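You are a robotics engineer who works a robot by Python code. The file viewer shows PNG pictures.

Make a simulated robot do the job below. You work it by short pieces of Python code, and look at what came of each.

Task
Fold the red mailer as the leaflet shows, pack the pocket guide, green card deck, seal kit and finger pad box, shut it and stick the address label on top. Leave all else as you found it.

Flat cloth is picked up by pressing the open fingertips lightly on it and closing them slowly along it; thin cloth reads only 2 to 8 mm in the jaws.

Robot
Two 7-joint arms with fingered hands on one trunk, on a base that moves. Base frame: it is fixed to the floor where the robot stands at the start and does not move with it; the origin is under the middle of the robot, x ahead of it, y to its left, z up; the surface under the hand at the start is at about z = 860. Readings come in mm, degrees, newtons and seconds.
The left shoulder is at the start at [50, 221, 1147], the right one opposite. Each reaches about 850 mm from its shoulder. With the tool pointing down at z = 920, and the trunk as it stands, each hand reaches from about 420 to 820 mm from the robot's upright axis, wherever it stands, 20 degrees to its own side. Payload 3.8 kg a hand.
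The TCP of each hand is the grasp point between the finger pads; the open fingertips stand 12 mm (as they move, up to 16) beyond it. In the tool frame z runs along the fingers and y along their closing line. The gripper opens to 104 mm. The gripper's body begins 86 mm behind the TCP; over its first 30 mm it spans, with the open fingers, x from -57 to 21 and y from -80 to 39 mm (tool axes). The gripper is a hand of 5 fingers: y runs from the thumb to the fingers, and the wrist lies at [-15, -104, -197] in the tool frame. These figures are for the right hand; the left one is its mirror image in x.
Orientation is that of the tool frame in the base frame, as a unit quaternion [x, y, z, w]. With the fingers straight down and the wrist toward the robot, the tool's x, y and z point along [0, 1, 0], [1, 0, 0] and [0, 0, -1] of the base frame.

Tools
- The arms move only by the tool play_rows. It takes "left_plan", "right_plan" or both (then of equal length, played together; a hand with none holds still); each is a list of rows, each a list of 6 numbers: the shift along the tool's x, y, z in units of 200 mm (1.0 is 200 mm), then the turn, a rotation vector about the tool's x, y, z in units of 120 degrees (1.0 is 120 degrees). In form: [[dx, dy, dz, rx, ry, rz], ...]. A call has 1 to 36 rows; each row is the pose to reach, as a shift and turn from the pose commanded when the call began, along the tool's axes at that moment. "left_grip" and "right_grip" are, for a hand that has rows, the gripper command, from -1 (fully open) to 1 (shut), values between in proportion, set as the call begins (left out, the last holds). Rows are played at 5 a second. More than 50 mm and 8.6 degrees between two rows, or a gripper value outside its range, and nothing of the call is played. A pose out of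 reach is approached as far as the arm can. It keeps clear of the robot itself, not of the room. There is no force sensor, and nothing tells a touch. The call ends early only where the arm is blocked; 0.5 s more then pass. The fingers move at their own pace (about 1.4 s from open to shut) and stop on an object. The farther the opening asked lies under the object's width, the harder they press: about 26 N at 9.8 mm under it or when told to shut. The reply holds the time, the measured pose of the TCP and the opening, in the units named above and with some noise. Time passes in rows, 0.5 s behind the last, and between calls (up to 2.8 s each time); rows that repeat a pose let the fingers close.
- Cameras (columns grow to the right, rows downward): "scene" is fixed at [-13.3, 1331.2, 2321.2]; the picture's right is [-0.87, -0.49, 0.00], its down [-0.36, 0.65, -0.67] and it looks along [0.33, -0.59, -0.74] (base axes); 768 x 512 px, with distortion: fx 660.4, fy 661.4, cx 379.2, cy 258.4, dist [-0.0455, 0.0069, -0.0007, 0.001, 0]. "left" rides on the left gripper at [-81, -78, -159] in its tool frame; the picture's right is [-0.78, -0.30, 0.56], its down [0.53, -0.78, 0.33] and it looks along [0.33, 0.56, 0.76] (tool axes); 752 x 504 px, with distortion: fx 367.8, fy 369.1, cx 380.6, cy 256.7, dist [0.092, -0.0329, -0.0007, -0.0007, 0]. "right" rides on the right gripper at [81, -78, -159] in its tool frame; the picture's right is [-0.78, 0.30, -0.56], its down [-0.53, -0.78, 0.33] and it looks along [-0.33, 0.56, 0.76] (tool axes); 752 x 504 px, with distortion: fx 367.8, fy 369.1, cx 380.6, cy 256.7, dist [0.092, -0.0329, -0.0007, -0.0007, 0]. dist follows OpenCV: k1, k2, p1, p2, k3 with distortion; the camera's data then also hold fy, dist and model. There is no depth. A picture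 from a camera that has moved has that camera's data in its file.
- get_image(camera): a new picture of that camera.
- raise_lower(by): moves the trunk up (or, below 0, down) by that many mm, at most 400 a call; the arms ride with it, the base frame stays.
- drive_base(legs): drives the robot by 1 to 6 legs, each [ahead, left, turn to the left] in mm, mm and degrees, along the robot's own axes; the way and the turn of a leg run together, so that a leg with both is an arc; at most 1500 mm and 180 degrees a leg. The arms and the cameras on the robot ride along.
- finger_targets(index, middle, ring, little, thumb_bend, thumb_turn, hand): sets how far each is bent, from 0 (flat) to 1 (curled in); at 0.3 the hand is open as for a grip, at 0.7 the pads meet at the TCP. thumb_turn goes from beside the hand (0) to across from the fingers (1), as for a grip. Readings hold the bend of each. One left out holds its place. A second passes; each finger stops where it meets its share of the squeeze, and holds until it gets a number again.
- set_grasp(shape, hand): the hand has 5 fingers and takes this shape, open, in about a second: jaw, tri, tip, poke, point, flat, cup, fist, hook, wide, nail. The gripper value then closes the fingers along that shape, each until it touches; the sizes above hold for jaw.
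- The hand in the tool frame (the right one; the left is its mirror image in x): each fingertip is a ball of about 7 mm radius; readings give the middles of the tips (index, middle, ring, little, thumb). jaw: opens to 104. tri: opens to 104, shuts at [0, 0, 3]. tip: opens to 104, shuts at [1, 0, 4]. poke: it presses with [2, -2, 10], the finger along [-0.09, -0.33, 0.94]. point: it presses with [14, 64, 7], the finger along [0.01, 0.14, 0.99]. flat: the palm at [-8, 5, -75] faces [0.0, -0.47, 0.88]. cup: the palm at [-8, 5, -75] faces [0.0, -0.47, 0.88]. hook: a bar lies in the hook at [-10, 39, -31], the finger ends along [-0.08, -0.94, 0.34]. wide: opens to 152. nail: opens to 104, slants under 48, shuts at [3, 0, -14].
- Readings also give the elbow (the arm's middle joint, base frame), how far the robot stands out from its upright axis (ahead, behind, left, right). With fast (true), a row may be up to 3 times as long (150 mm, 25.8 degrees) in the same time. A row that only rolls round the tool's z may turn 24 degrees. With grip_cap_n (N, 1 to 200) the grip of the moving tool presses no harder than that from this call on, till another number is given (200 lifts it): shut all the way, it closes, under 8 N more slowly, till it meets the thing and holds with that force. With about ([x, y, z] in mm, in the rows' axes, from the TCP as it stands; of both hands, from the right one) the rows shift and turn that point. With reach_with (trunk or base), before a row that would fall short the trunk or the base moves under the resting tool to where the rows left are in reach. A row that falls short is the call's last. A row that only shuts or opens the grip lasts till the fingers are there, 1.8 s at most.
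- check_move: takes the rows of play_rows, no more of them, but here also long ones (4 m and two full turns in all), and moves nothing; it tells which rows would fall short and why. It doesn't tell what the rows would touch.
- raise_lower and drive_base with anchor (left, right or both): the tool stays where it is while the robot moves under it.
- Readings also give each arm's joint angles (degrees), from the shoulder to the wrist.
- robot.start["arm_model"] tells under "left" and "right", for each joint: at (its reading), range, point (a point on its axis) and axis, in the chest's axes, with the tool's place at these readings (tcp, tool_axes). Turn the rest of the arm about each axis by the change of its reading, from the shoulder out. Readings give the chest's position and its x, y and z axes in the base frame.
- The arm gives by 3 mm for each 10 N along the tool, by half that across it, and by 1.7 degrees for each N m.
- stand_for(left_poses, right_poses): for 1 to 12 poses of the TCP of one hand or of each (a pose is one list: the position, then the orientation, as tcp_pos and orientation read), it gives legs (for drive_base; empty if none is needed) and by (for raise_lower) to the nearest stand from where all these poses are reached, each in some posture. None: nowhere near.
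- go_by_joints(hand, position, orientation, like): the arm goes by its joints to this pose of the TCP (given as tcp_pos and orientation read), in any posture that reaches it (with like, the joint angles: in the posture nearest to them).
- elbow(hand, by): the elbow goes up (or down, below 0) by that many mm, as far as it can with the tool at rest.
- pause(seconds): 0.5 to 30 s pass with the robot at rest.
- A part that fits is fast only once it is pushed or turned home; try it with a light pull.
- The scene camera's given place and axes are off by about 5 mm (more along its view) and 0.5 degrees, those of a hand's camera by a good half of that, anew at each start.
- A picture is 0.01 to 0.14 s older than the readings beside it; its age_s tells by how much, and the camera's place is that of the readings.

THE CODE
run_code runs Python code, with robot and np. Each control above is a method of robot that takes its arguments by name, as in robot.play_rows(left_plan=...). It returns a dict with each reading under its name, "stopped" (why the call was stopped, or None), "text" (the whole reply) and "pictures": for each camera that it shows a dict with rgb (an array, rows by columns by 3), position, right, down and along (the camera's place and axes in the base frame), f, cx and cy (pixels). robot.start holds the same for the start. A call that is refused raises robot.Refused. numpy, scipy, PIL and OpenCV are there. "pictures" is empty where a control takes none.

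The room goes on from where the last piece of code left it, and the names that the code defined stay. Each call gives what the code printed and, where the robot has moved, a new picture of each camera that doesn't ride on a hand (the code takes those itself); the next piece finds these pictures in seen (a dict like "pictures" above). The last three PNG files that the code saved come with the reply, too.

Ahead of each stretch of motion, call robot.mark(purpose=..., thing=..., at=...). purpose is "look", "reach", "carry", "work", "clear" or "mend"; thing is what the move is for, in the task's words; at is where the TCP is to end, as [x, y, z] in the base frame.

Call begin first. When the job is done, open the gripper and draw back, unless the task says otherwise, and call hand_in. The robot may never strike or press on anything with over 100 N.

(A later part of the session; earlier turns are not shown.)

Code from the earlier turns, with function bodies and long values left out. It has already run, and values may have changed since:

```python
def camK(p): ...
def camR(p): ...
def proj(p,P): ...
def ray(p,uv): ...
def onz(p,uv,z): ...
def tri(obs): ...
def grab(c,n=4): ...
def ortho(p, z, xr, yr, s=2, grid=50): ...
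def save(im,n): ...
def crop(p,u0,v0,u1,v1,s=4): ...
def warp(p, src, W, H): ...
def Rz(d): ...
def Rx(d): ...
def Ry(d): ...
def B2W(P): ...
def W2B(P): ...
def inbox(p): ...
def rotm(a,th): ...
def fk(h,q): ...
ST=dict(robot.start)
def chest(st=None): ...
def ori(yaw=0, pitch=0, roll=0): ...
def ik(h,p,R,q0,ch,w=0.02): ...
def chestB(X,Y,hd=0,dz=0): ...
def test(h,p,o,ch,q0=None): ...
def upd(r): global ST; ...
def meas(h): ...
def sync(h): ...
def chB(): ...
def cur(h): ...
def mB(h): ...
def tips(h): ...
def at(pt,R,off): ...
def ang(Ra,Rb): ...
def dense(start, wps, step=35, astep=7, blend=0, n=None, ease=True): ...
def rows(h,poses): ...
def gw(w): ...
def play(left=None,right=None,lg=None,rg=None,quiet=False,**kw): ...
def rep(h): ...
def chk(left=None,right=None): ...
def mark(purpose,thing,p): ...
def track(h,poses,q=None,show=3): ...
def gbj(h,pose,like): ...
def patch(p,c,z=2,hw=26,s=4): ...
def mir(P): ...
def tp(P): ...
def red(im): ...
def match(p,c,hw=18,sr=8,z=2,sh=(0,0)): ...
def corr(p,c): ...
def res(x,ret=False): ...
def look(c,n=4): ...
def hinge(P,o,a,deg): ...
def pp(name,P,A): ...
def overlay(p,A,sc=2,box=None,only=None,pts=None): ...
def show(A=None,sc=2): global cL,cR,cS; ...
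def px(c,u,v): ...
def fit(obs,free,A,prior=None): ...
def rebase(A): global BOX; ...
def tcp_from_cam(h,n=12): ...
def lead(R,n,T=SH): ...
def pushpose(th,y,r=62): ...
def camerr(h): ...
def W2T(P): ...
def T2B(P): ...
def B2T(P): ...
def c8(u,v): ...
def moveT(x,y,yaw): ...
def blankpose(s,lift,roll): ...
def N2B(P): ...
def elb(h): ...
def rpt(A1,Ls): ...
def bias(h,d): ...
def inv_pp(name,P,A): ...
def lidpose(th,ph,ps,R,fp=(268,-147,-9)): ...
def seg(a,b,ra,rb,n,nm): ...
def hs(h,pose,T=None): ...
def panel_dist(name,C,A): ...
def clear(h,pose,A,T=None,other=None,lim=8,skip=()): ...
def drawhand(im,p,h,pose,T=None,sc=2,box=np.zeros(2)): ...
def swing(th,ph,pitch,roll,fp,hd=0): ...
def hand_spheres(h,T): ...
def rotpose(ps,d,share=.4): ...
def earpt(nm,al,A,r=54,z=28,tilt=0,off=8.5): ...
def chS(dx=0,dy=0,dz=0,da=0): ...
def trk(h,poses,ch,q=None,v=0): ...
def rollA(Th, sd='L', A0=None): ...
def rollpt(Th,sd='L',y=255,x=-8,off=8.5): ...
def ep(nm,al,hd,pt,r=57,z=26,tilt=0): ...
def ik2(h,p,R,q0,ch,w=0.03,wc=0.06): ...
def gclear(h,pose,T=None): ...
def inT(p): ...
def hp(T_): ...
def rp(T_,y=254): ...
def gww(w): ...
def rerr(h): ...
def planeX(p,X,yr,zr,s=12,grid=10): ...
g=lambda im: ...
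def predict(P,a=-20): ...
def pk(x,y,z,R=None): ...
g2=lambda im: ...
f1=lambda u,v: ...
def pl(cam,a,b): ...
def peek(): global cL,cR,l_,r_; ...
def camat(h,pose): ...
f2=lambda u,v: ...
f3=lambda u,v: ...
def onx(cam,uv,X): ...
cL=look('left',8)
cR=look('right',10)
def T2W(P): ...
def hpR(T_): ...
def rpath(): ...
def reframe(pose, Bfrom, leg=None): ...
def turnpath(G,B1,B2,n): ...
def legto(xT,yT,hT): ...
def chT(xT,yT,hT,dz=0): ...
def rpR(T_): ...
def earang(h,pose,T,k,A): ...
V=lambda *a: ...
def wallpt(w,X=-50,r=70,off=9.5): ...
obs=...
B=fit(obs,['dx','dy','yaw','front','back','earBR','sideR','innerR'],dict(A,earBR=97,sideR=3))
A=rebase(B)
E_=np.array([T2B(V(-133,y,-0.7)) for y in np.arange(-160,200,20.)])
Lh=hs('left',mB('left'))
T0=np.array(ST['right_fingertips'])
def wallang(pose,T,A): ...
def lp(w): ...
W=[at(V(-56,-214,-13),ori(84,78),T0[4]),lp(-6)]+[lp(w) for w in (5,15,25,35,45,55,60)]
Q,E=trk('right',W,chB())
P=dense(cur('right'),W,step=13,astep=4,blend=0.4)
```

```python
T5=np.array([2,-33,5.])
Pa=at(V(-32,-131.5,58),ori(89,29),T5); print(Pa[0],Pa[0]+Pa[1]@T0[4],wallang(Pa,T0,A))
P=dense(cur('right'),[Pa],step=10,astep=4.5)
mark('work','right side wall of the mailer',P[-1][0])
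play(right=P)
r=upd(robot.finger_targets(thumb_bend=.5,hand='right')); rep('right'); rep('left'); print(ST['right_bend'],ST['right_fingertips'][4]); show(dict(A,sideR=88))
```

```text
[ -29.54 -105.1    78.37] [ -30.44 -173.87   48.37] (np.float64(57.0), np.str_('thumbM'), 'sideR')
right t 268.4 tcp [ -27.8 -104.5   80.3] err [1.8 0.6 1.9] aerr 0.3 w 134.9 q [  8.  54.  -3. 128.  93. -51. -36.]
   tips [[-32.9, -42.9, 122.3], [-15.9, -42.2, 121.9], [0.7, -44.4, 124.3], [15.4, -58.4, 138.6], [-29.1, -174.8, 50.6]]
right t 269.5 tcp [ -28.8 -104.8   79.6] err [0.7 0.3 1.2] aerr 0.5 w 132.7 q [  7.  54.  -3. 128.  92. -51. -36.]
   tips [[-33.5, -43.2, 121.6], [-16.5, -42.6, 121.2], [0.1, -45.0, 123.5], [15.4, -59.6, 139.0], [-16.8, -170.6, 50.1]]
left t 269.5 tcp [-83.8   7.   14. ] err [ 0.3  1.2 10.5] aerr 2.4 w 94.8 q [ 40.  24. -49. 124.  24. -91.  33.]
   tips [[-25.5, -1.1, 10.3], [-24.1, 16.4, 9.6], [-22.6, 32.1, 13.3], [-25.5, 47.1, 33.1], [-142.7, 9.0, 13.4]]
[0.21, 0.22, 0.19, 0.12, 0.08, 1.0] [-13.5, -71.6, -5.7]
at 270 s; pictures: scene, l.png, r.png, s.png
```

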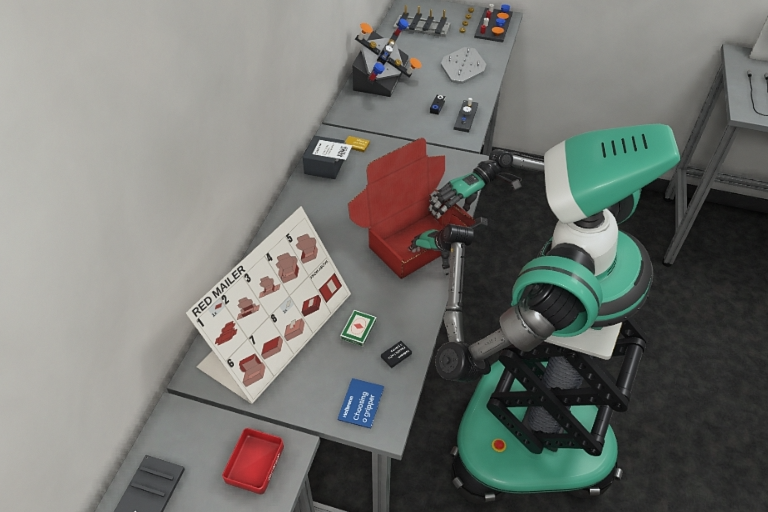

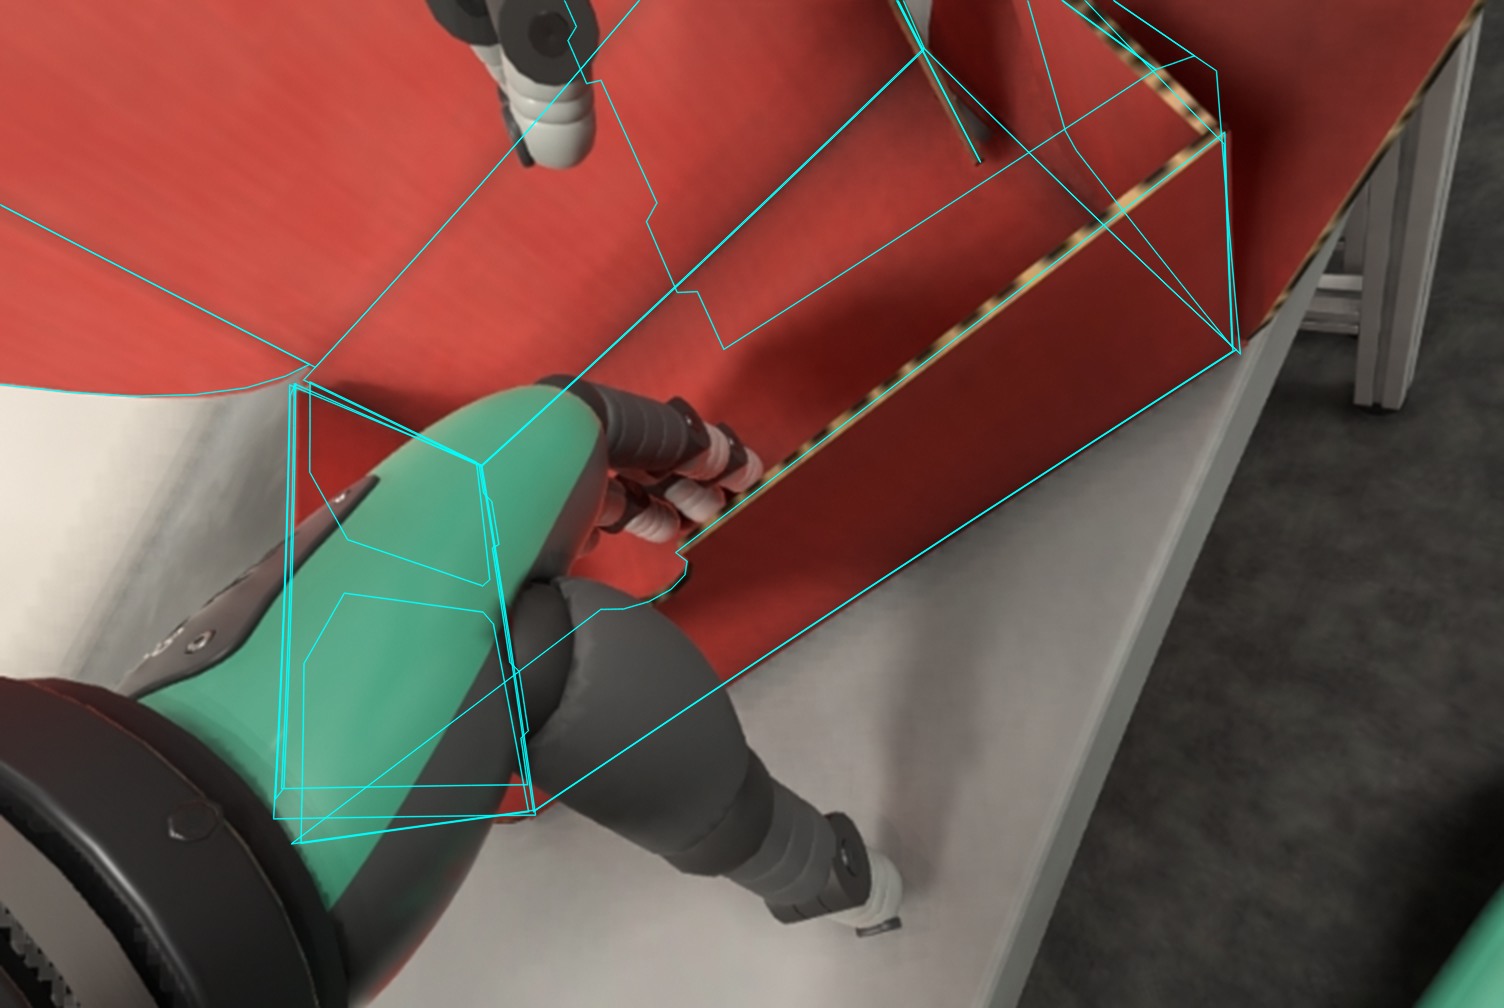

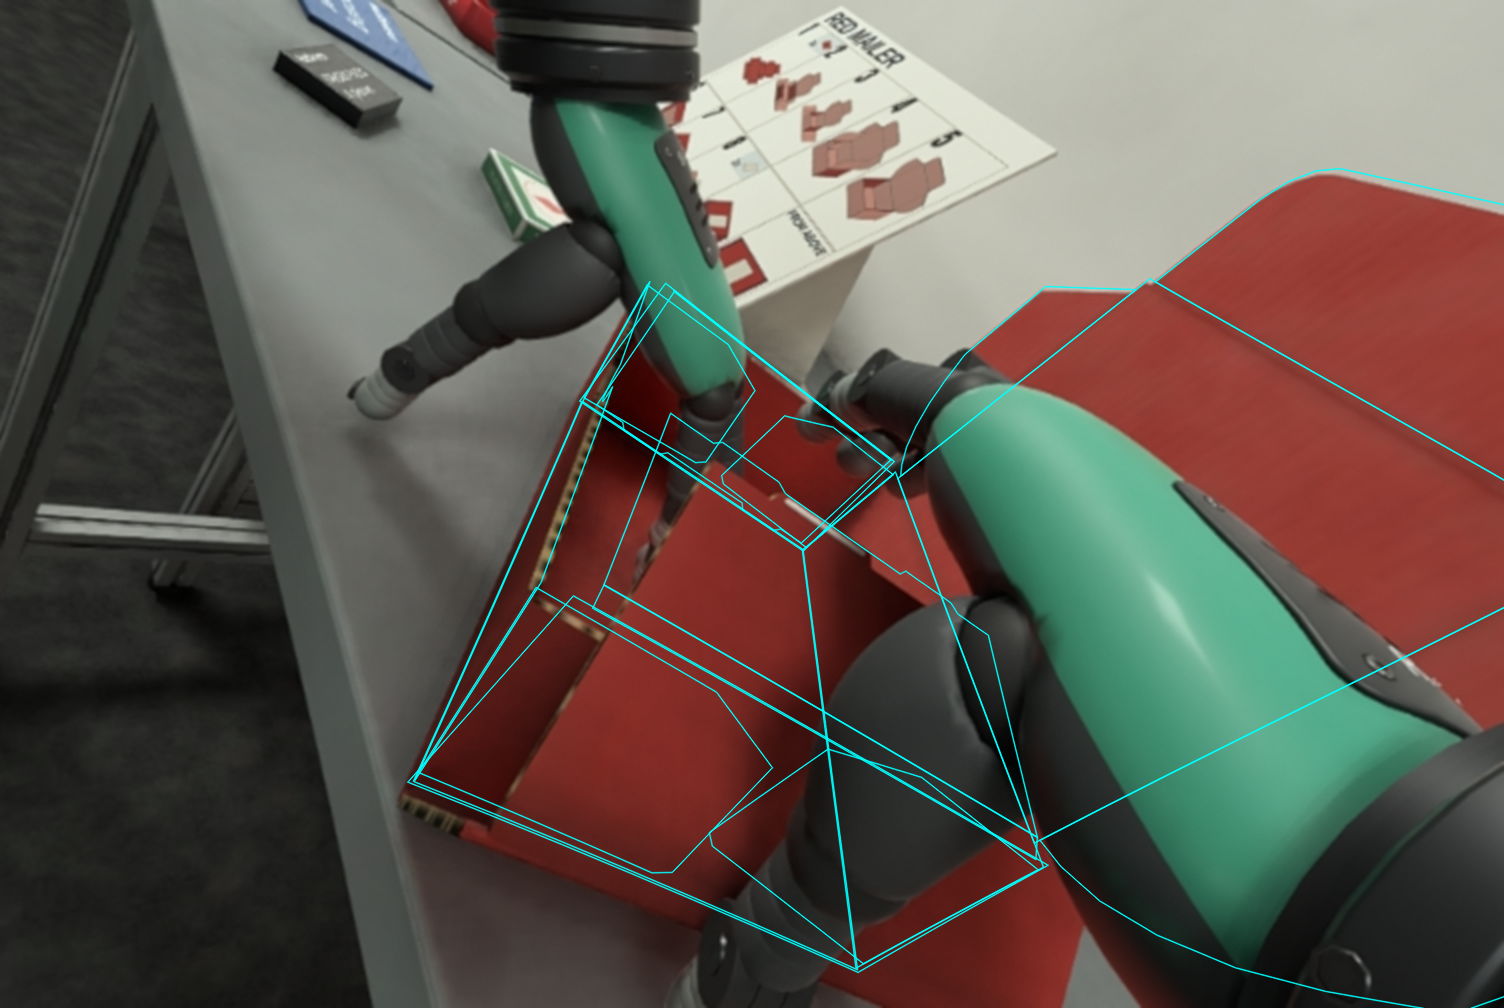

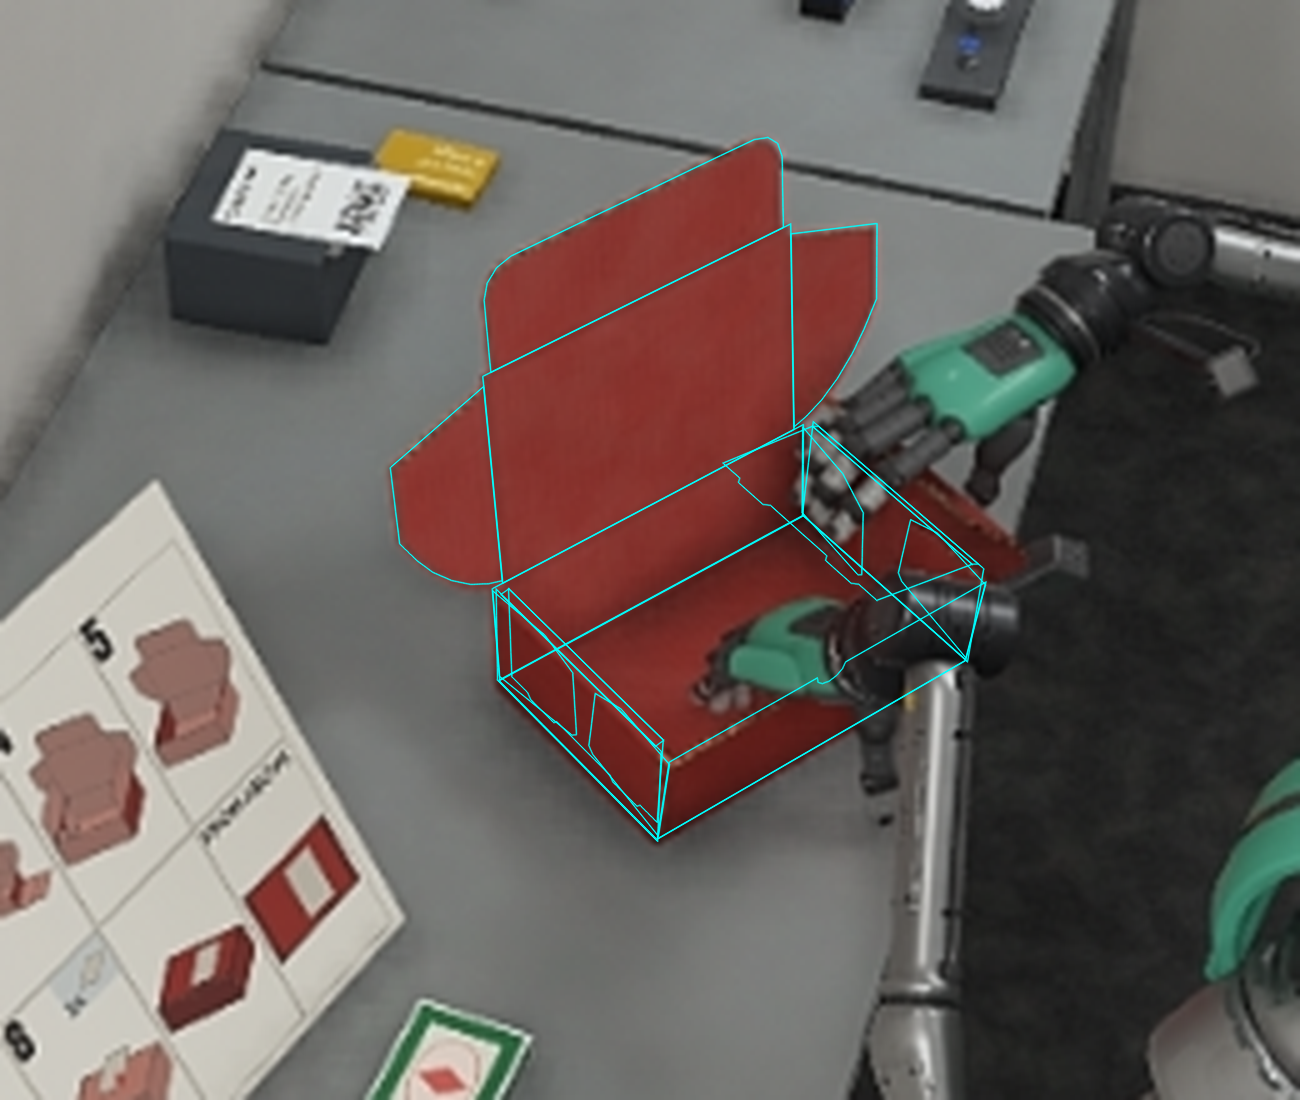

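```python
r=upd(robot.pause(seconds=1)); rep('right'); print(ST['right_bend'],ST['right_fingertips'][4])
```

```text
right t 273.0 tcp [ -28.7 -104.8   79.6] err [0.8 0.3 1.2] aerr 0.5 w 132.6 q [  7.  54.  -3. 128.  92. -51. -36.]
   tips [[-33.5, -43.2, 121.6], [-16.4, -42.6, 121.2], [0.2, -44.9, 123.5], [15.5, -59.5, 139.0], [-16.7, -170.5, 50.1]]
[0.21, 0.22, 0.19, 0.11, 0.08, 1.0] [-13.5, -71.6, -5.7]
at 273 s; pictures: scene
```

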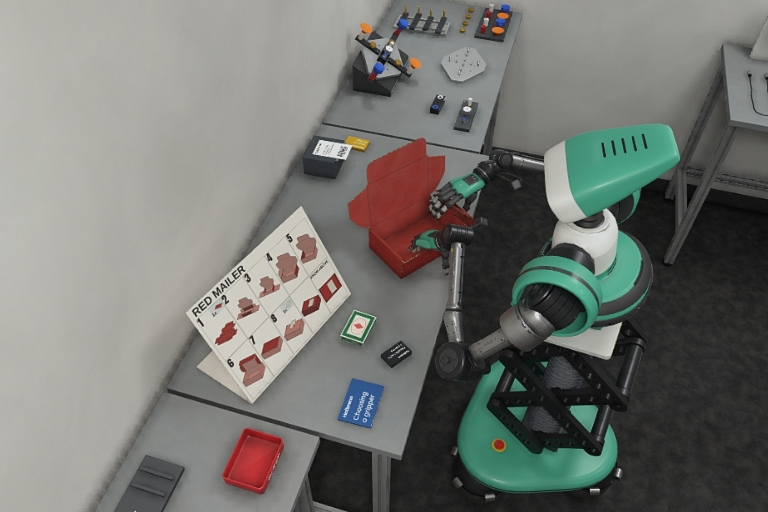

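```python
obs=[('r','innerR',(-71,-276.5),(710,464)),('r','sideR',(-78.5,-197),(462,827)),('r','innerR',(-73.5,-203),(497,812)),('l','sideR',[(-78.5,-118.5),(-78.5,-197)],(1480,8))]
B=fit(obs,['sideR','stripR','innerR'],dict(A,sideR=56)); A=B
T0=np.array(ST['right_fingertips']); print(wallang(mB('right'),T0,A))
T74=np.array([[6,-1,-3],[-11,-1,-3],[-27,-1,-7],[-41,3,-16],T0[4]])
def innerang(pose,T,A,w):
    C,r,n=hs('right',pose,T); n=np.array(n); f=np.array([not k.startswith('thumb') and k not in('cam','camarm','wrist') for k in n])
    for b in np.arange(190,70,-1.):
        B=dict(A,sideR=w,stripR=min(90,b*0.5+12),innerR=b-min(90,b*0.5+12))
        d,z=panel_dist('innerR',C[f],B); d=d-r[f]
        if d.min()<0 and z[d.argmin()]<0: return b,n[f][d.argmin()],pp('innerR',[0,-280],B)[1:].round().tolist()
    return None
def solveY(Z,pit,wt,X=-28,T=None):
    lo,hi=-160,-40
    for _ in range(9):
        m=(lo+hi)/2
        if wallang((V(X,m,Z),ori(89,pit)),T74 if T is None else T,A)[0]>=wt: hi=m
        else: lo=m
    return hi
for Z,pit in((100,40),(85,30),(70,20),(55,10),(42,5),(32,3),(24,3),(24,10)):
    Y=solveY(Z,pit,89);q=(V(-28,Y,Z),ori(89,pit))
    print(Z,pit,round(Y,1),'thumb',(q[0]+q[1]@T74[4]).round(),'tip',(q[0]+q[1]@T74[1]).round(),wallang(q,T74,A)[1:],innerang(q,T74,A,89),clear('right',q,dict(A,sideR=89),T74,Lh,4,skip=('sideR','innerR')))
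```

```text
{'sideR': 51.8, 'stripR': 63.4, 'innerR': 22.3} res [ 0.4  1.1  2.   1.3  7.8 -0.2 -1.8]
(np.float64(60.0), np.str_('thumbM'), 'sideR')
100 40 -70.9 thumb [ -16. -130.   58.] tip [-17. -74. 102.] (np.str_('thumbM'), 'sideR') (np.float64(78.0), np.str_('indexT'), [-41.0, 100.0]) {'thumbM>earFR-': 0, 'thumbT>earFR-': -4, 'thumbM>stripR-': 1}
85 30 -67.7 thumb [ -16. -133.   54.] tip [-17. -70.  87.] (np.str_('thumbM'), 'sideR') (np.float64(95.0), np.str_('middleT'), [-38.0, 76.0]) {'thumbM>earFR-': -2, 'thumbT>earFR-': -2, 'thumbM>stripR-': 0, 'thumbM>stripR+': 2}
70 20 -68.6 thumb [ -16. -138.   51.] tip [-17. -71.  72.] (np.str_('thumbM'), 'sideR') (np.float64(113.0), np.str_('middleT'), [-44.0, 52.0]) {'thumbM>earFR-': -1, 'thumbT>earFR-': 2, 'thumbM>stripR-': 0}
55 10 -73.5 thumb [ -16. -145.   48.] tip [-17. -75.  58.] (np.str_('thumbM'), 'sideR') (np.float64(132.0), np.str_('middleT'), [-57.0, 29.0]) {'thumbM>earFR-': 1, 'thumbM>stripR-': 0, 'indexP>>palm': 30}
42 5 -82.0 thumb [ -16. -154.   41.] tip [-17. -83.  45.] (np.str_('thumbB'), 'stripR') (np.float64(150.0), np.str_('middleT'), [-75.0, 13.0]) {'thumbM>earFR-': 3, 'thumbB>stripR-': 0, 'thumbM>stripR-': 2}
32 3 -90.4 thumb [ -16. -162.   34.] tip [-17. -92.  35.] (np.str_('thumbB'), 'sideR') (np.float64(164.0), np.str_('middleT'), [-92.0, 5.0]) {'thumbB>earFR-': 2, 'thumbB>stripR-': 0}
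24 3 -94.8 thumb [ -16. -167.   26.] tip [-17. -96.  27.] (np.str_('thumbB'), 'sideR') (np.float64(171.0), np.str_('middleT'), [-101.0, 3.0]) {'thumbB>earFR-': 2, 'thumbB>stripR-': 0}
24 10 -89.9 thumb [ -16. -162.   17.] tip [-17. -92.  27.] (np.str_('thumbB'), 'sideR') (np.float64(166.0), np.str_('middleT'), [-95.0, 4.0]) {'thumbB>earFR-': 1, 'thumbB>stripR-': 0}
at 273 s; pictures: none, as the robot has not moved
```

```python
TT=T0[4]
W=[at(V(-17,-158,55),ori(89,35),TT),at(V(-17,-144,58),ori(89,38),TT),at(V(-17,-131.5,58),ori(89,40),TT)]
P=dense(cur('right'),W,step=9,astep=3,blend=0.3)
for q in P: print(q[0].round(),wallang(q,T0,A),clear('right',q,dict(A,sideR=wallang(q,T0,A)[0]-3),T0,Lh,4,skip=('sideR','stripR','earFR')))
mark('work','right side wall of the mailer',P[-1][0])
play(right=P,grip_cap_n=200); rep('left'); print(ST['right_bend'],ST['right_fingertips'][4]); show(dict(A,sideR=88))
```

```text
[ -30. -103.   81.] (np.float64(62.0), np.str_('thumbM'), 'sideR') {'thumbM>innerR-': 0}
[-29. -99.  88.] (np.float64(66.0), np.str_('thumbM'), 'sideR') {'thumbM>innerR-': 0}
[-29. -93.  93.] (np.float64(71.0), np.str_('thumbM'), 'sideR') {'thumbM>innerR-': 1}
[-29. -85.  97.] (np.float64(77.0), np.str_('thumbM'), 'sideR') {'thumbM>innerR-': 2, 'thumbM>innerR+': 1}
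[-29. -77.  99.] (np.float64(84.0), np.str_('thumbM'), 'sideR') {'thumbM>innerR-': 2, 'thumbM>innerR+': 2}
[-29. -73. 100.] (np.float64(87.0), np.str_('thumbM'), 'sideR') {'thumbM>innerR-': 2, 'thumbM>innerR+': 2}
right t 274.7 tcp [-29.8 -71.4 100.6] err [-0.3  1.3  0.9] aerr 0.6 w 132.6 q [  8.  46.  -5. 127.  95. -46. -42.]
   tips [[-34.9, -18.6, 153.1], [-17.9, -17.8, 152.9], [-1.2, -20.5, 154.8], [14.1, -37.7, 167.4], [-15.4, -131.6, 58.5]]
left t 274.7 tcp [-83.6   7.1  14.2] err [ 0.5  1.2 10.7] aerr 2.6 w 95.3 q [ 40.  24. -49. 124.  24. -91.  33.]
   tips [[-25.3, -0.9, 10.7], [-23.9, 16.6, 9.9], [-22.5, 32.3, 13.7], [-25.5, 47.3, 33.5], [-142.5, 9.0, 13.5]]
[0.21, 0.22, 0.19, 0.11, 0.08, 1.0] [-15.6, -73.0, -5.5]
at 275 s; pictures: scene, l.png, r.png, s.png
```

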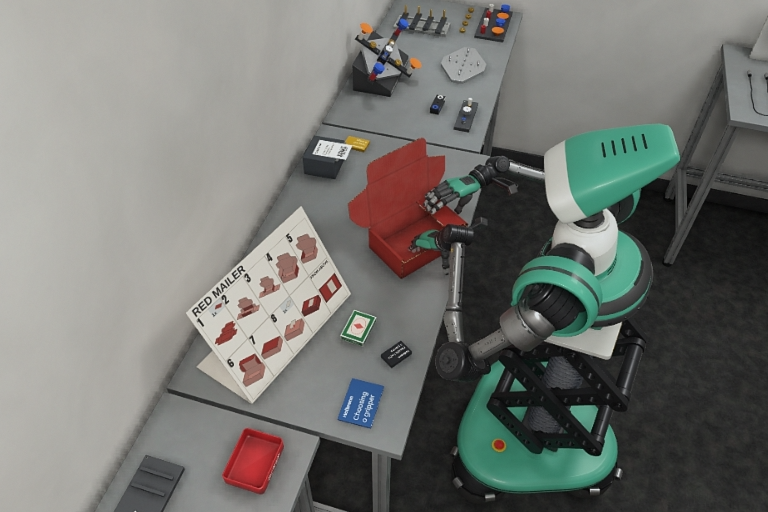

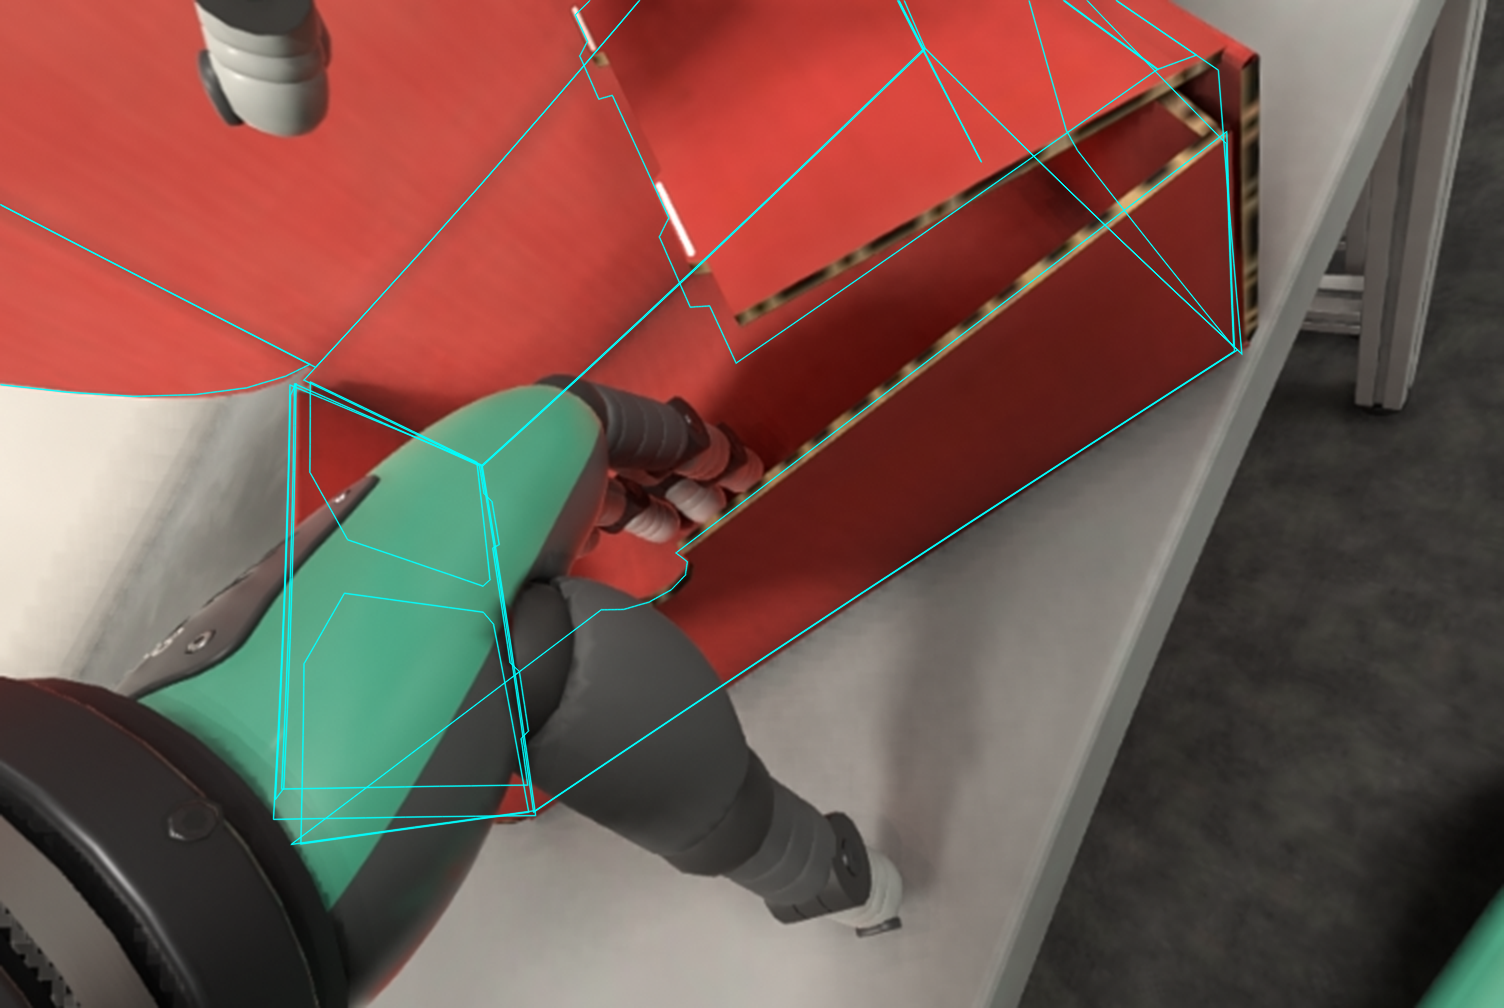

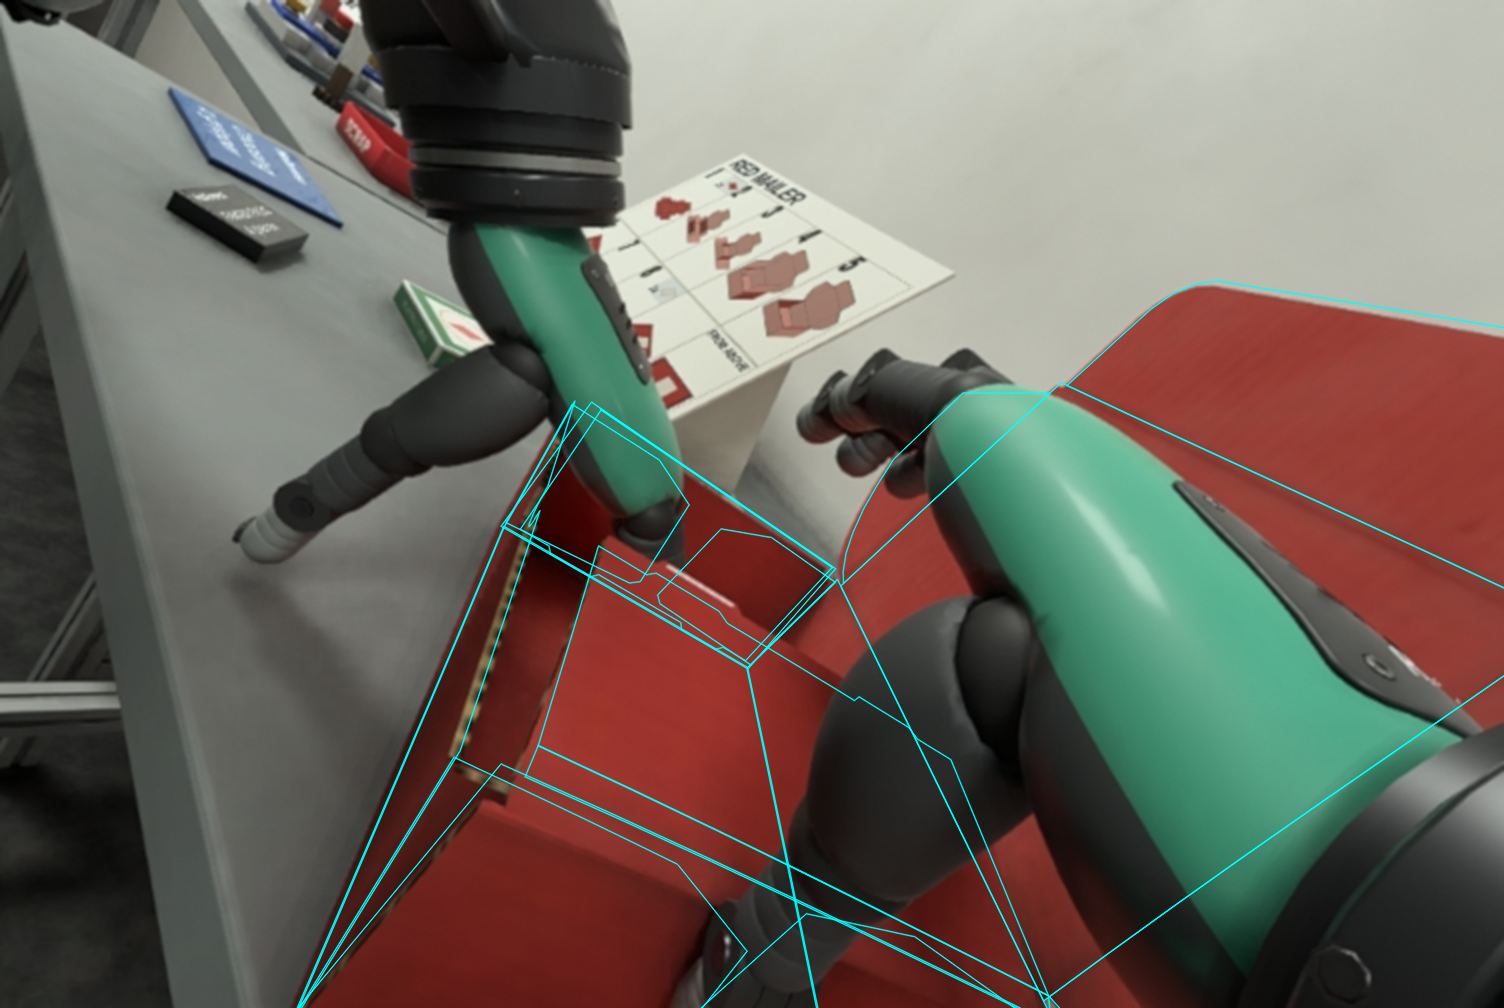

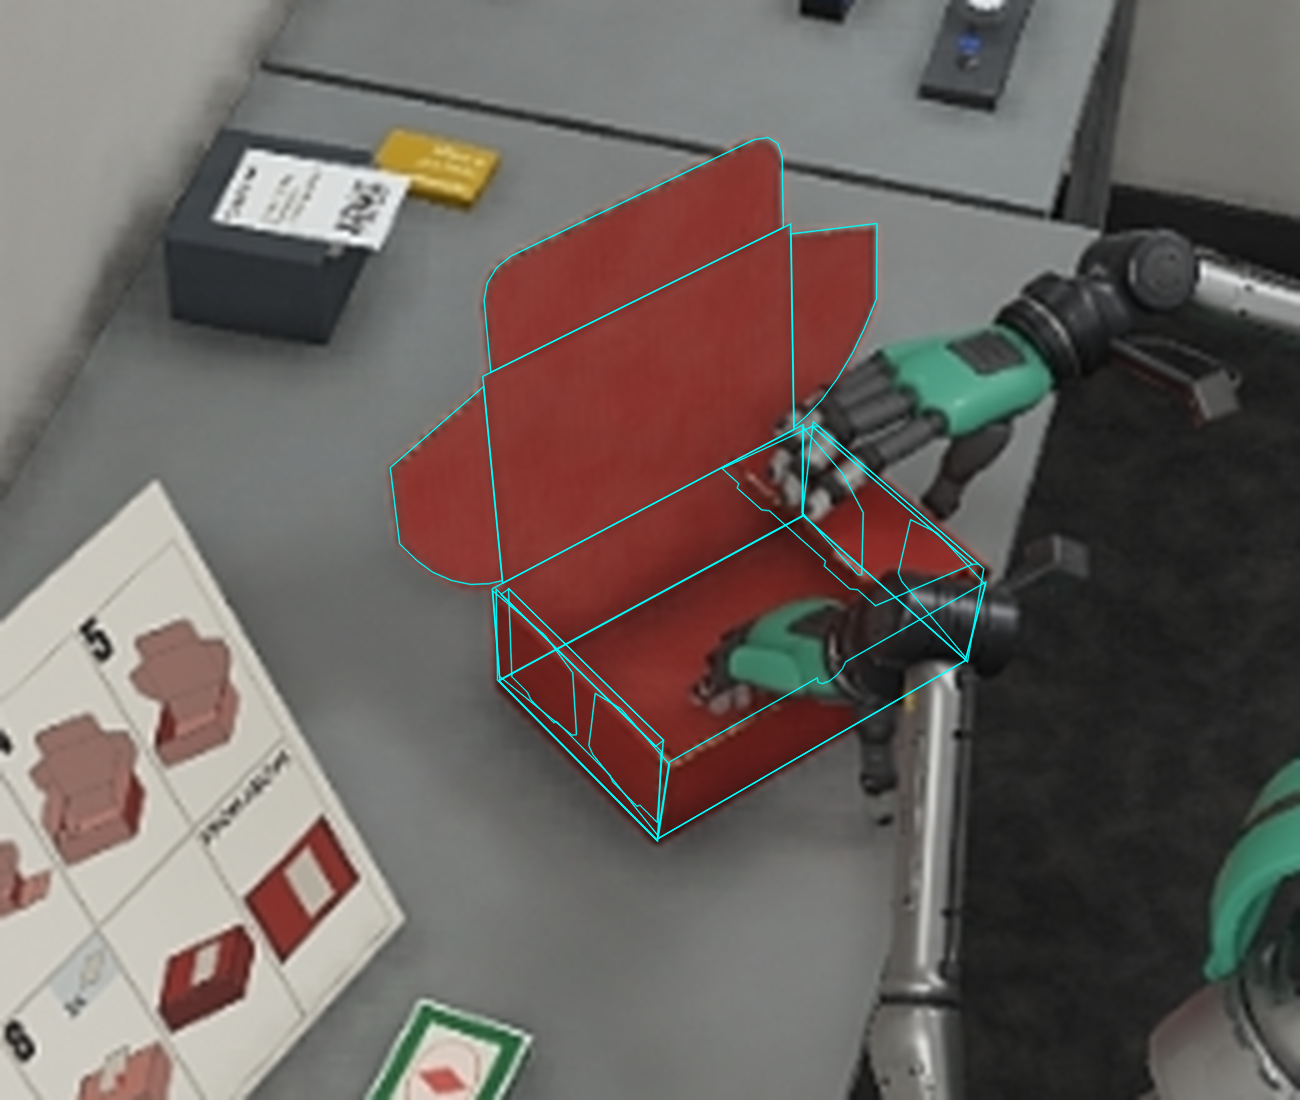

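```python
mark('work','right inner wall of the mailer',V(-26,-83,42))
r=upd(robot.finger_targets(index=.74,middle=.74,ring=.73,little=.70,hand='right')); rep('right'); print(ST['right_bend'],ST['right_fingertips'])
if min(ST['right_bend'][:3])>.68:
    W=[(V(-28,Y,Z),ori(89,pit)) for Y,Z,pit in((-67,85,30),(-67.5,70,20),(-72.5,55,10),(-80,43,5))]
    P=dense(cur('right'),W,step=9,astep=4.5,blend=0.3)
    play(right=P); rep('left'); print(ST['right_bend'],ST['right_fingertips'][4])
show(dict(A,sideR=88,stripR=80,innerR=68))
```

```text
right t 276.5 tcp [-30.3 -71.4 100.7] err [-0.8  1.4  1. ] aerr 0.6 w 88.6 q [  8.  46.  -5. 127.  95. -46. -42.]
   tips [[-38.4, -43.9, 118.2], [-17.7, -42.4, 121.6], [0.5, -49.1, 120.0], [21.6, -57.1, 126.3], [-13.3, -127.2, 61.5]]
[0.51, 0.48, 0.53, 0.52, 0.2, 1.0] [[8.7, 32.2, 3.9], [-11.9, 35.9, 2.6], [-30.3, 30.0, -0.1], [-51.6, 28.2, -9.7], [-18.2, -67.7, -5.0]]
at 277 s; pictures: scene, l.png, r.png, s.png
```

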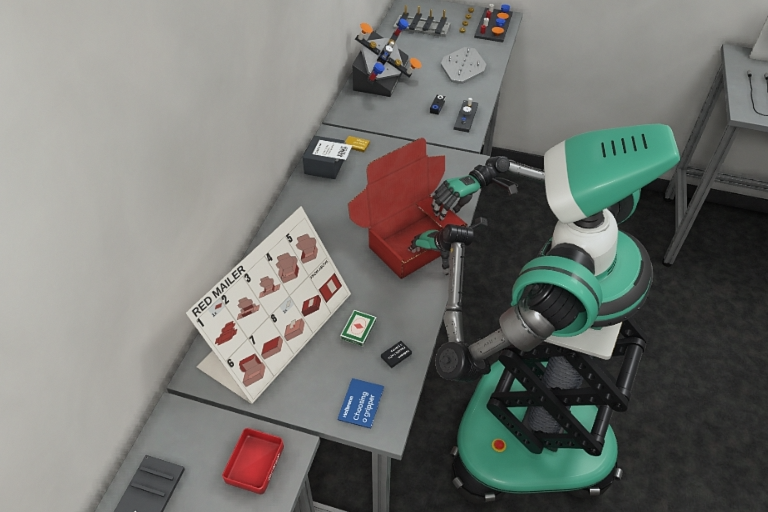

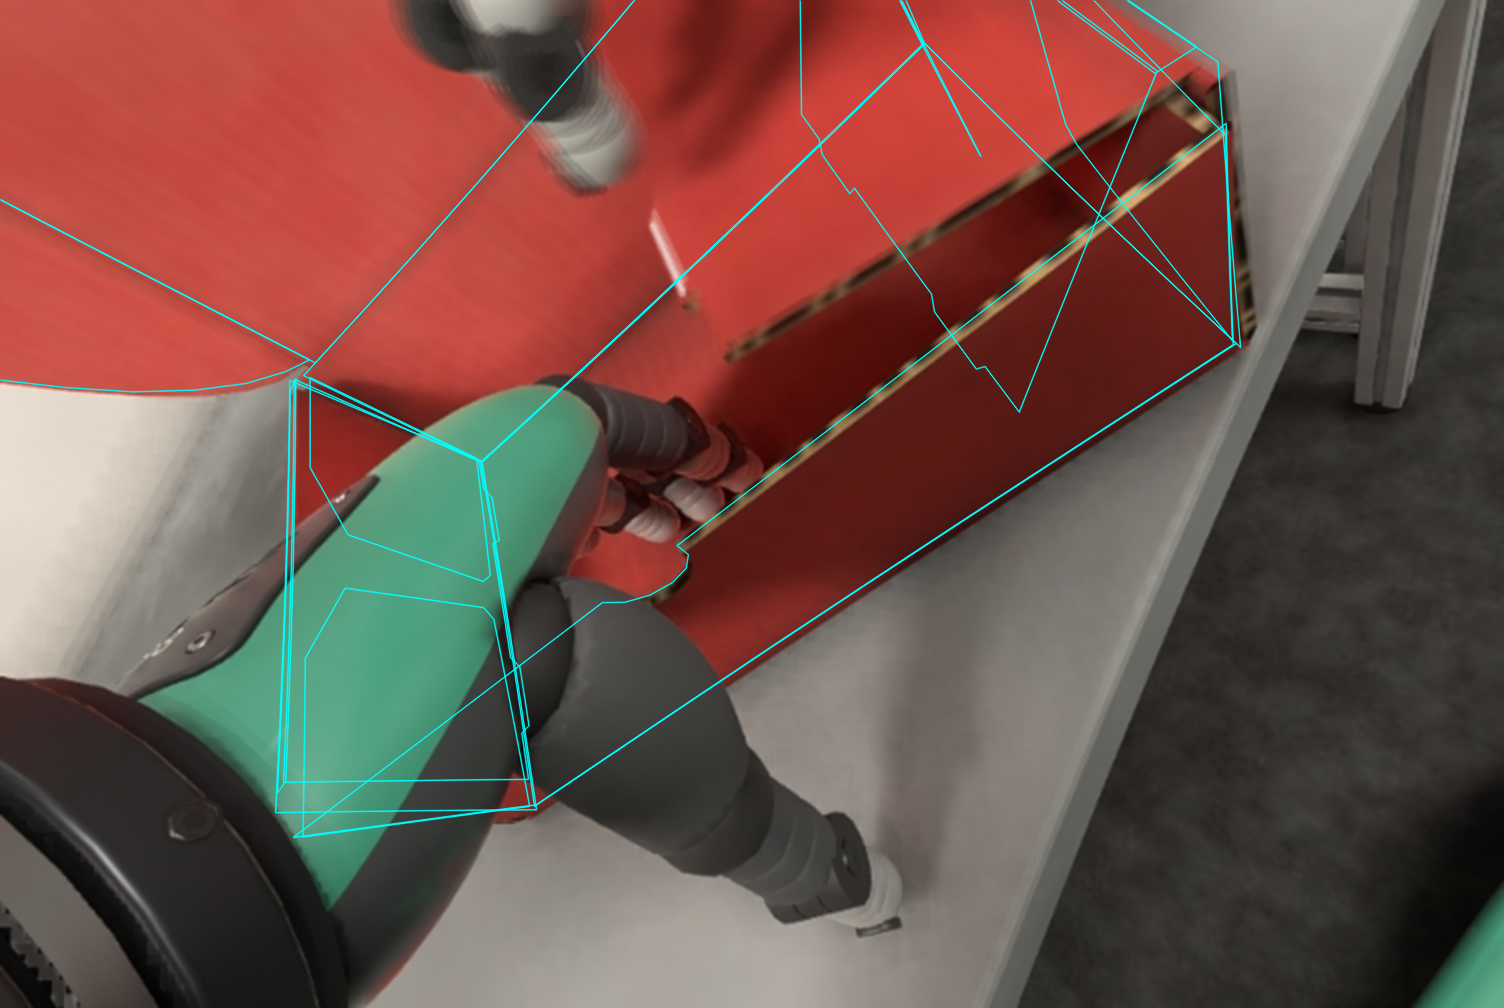

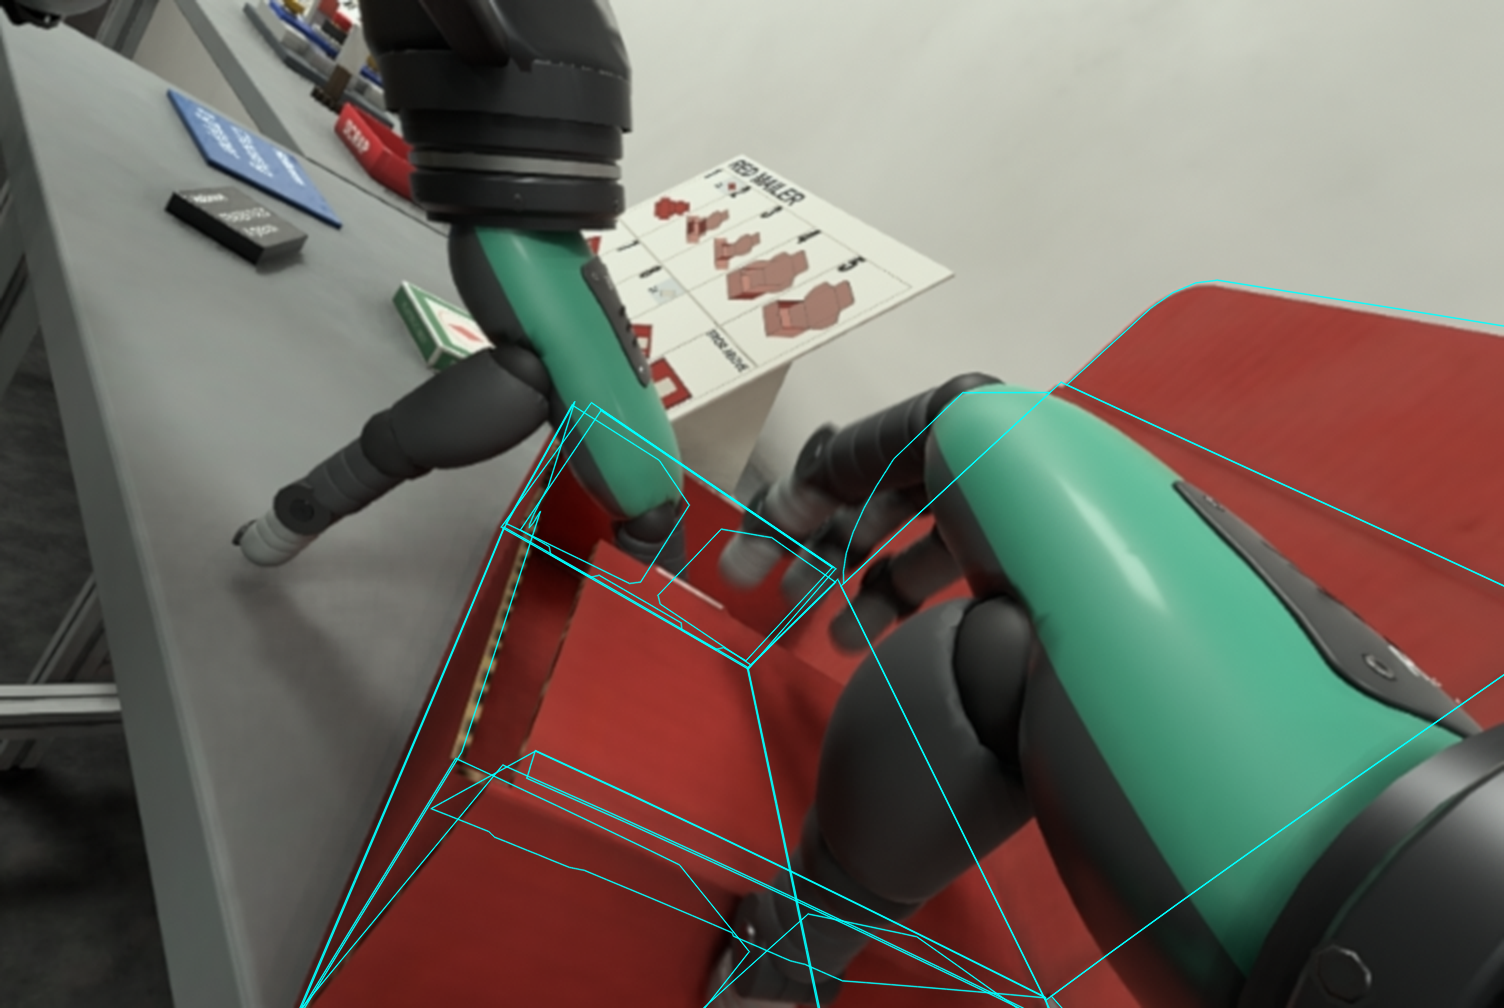

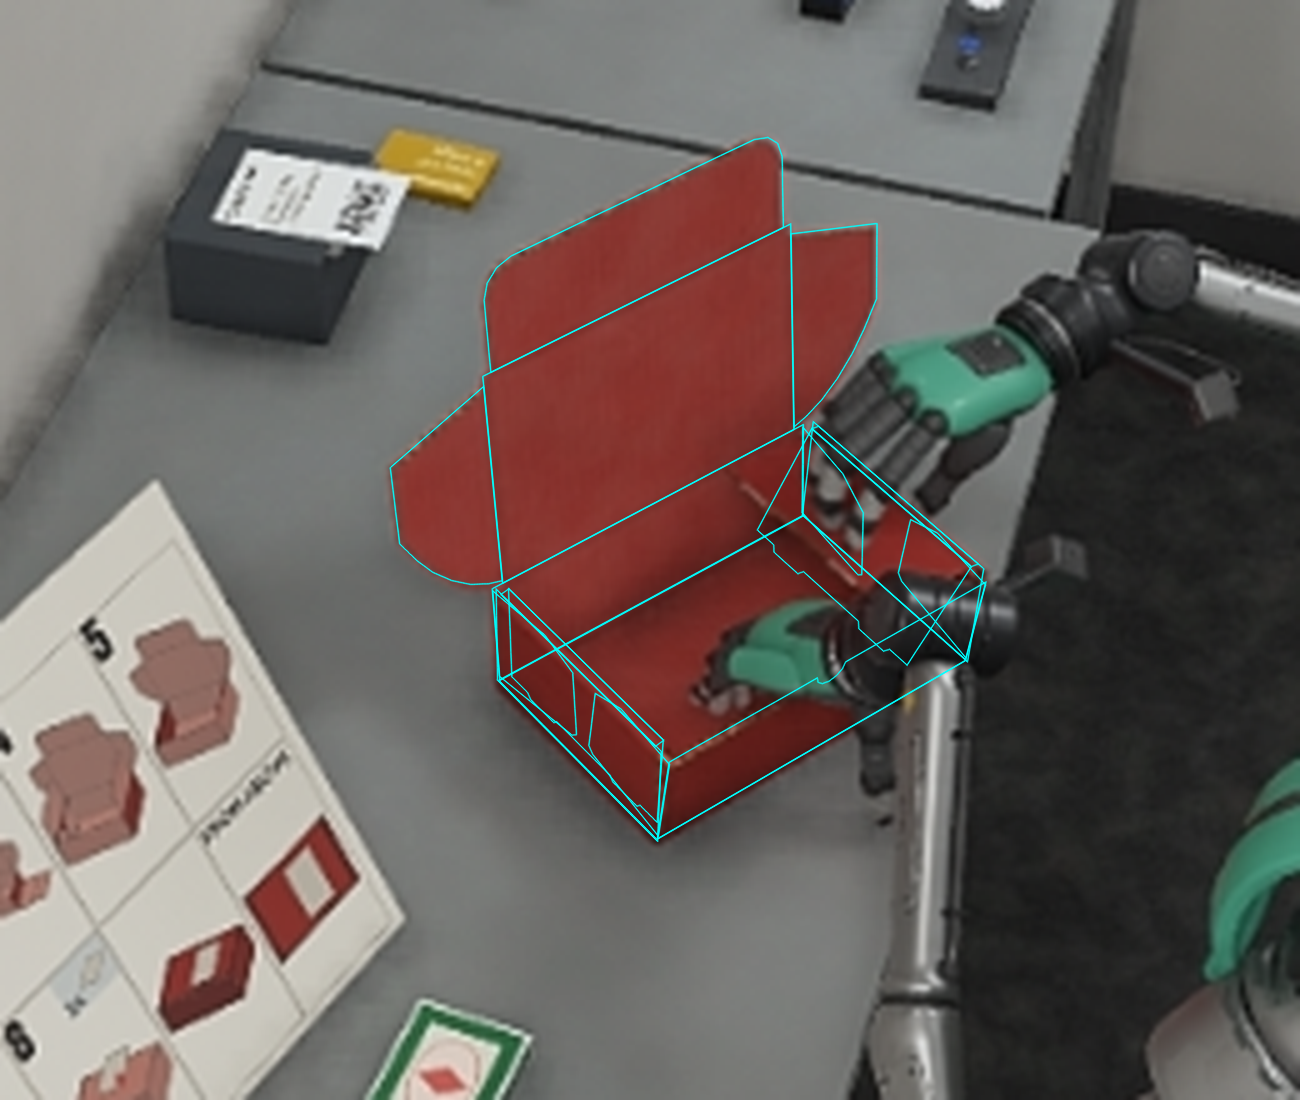

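```python
r=upd(robot.get_image(camera='right')); print(r['text'][:200]); rep('right'); rep('left'); print(ST['right_bend'],ST['right_fingertips'])
show(dict(A,sideR=90))
```

```text
taken
right t 276.5 tcp [-30.3 -71.4 100.7] err [-0.8  1.4  1. ] aerr 0.6 w 88.6 q [  8.  46.  -5. 127.  95. -46. -42.]
   tips [[-38.4, -43.9, 118.2], [-17.7, -42.4, 121.6], [0.5, -49.1, 120.0], [21.6, -57.1, 126.3], [-13.3, -127.2, 61.5]]
left t 276.5 tcp [-83.6   7.2  13.6] err [ 0.5  1.4 10.1] aerr 2.6 w 94.1 q [ 40.  24. -49. 124.  24. -91.  33.]
   tips [[-25.2, -0.8, 10.1], [-24.0, 16.4, 10.5], [-22.4, 32.4, 13.1], [-25.4, 47.4, 32.9], [-142.4, 9.2, 12.9]]
[0.51, 0.48, 0.53, 0.52, 0.2, 1.0] [[8.7, 32.2, 3.9], [-11.9, 35.9, 2.6], [-30.3, 30.0, -0.1], [-51.6, 28.2, -9.7], [-18.2, -67.7, -5.0]]
at 279 s; pictures: l.png, r.png, s.png
```

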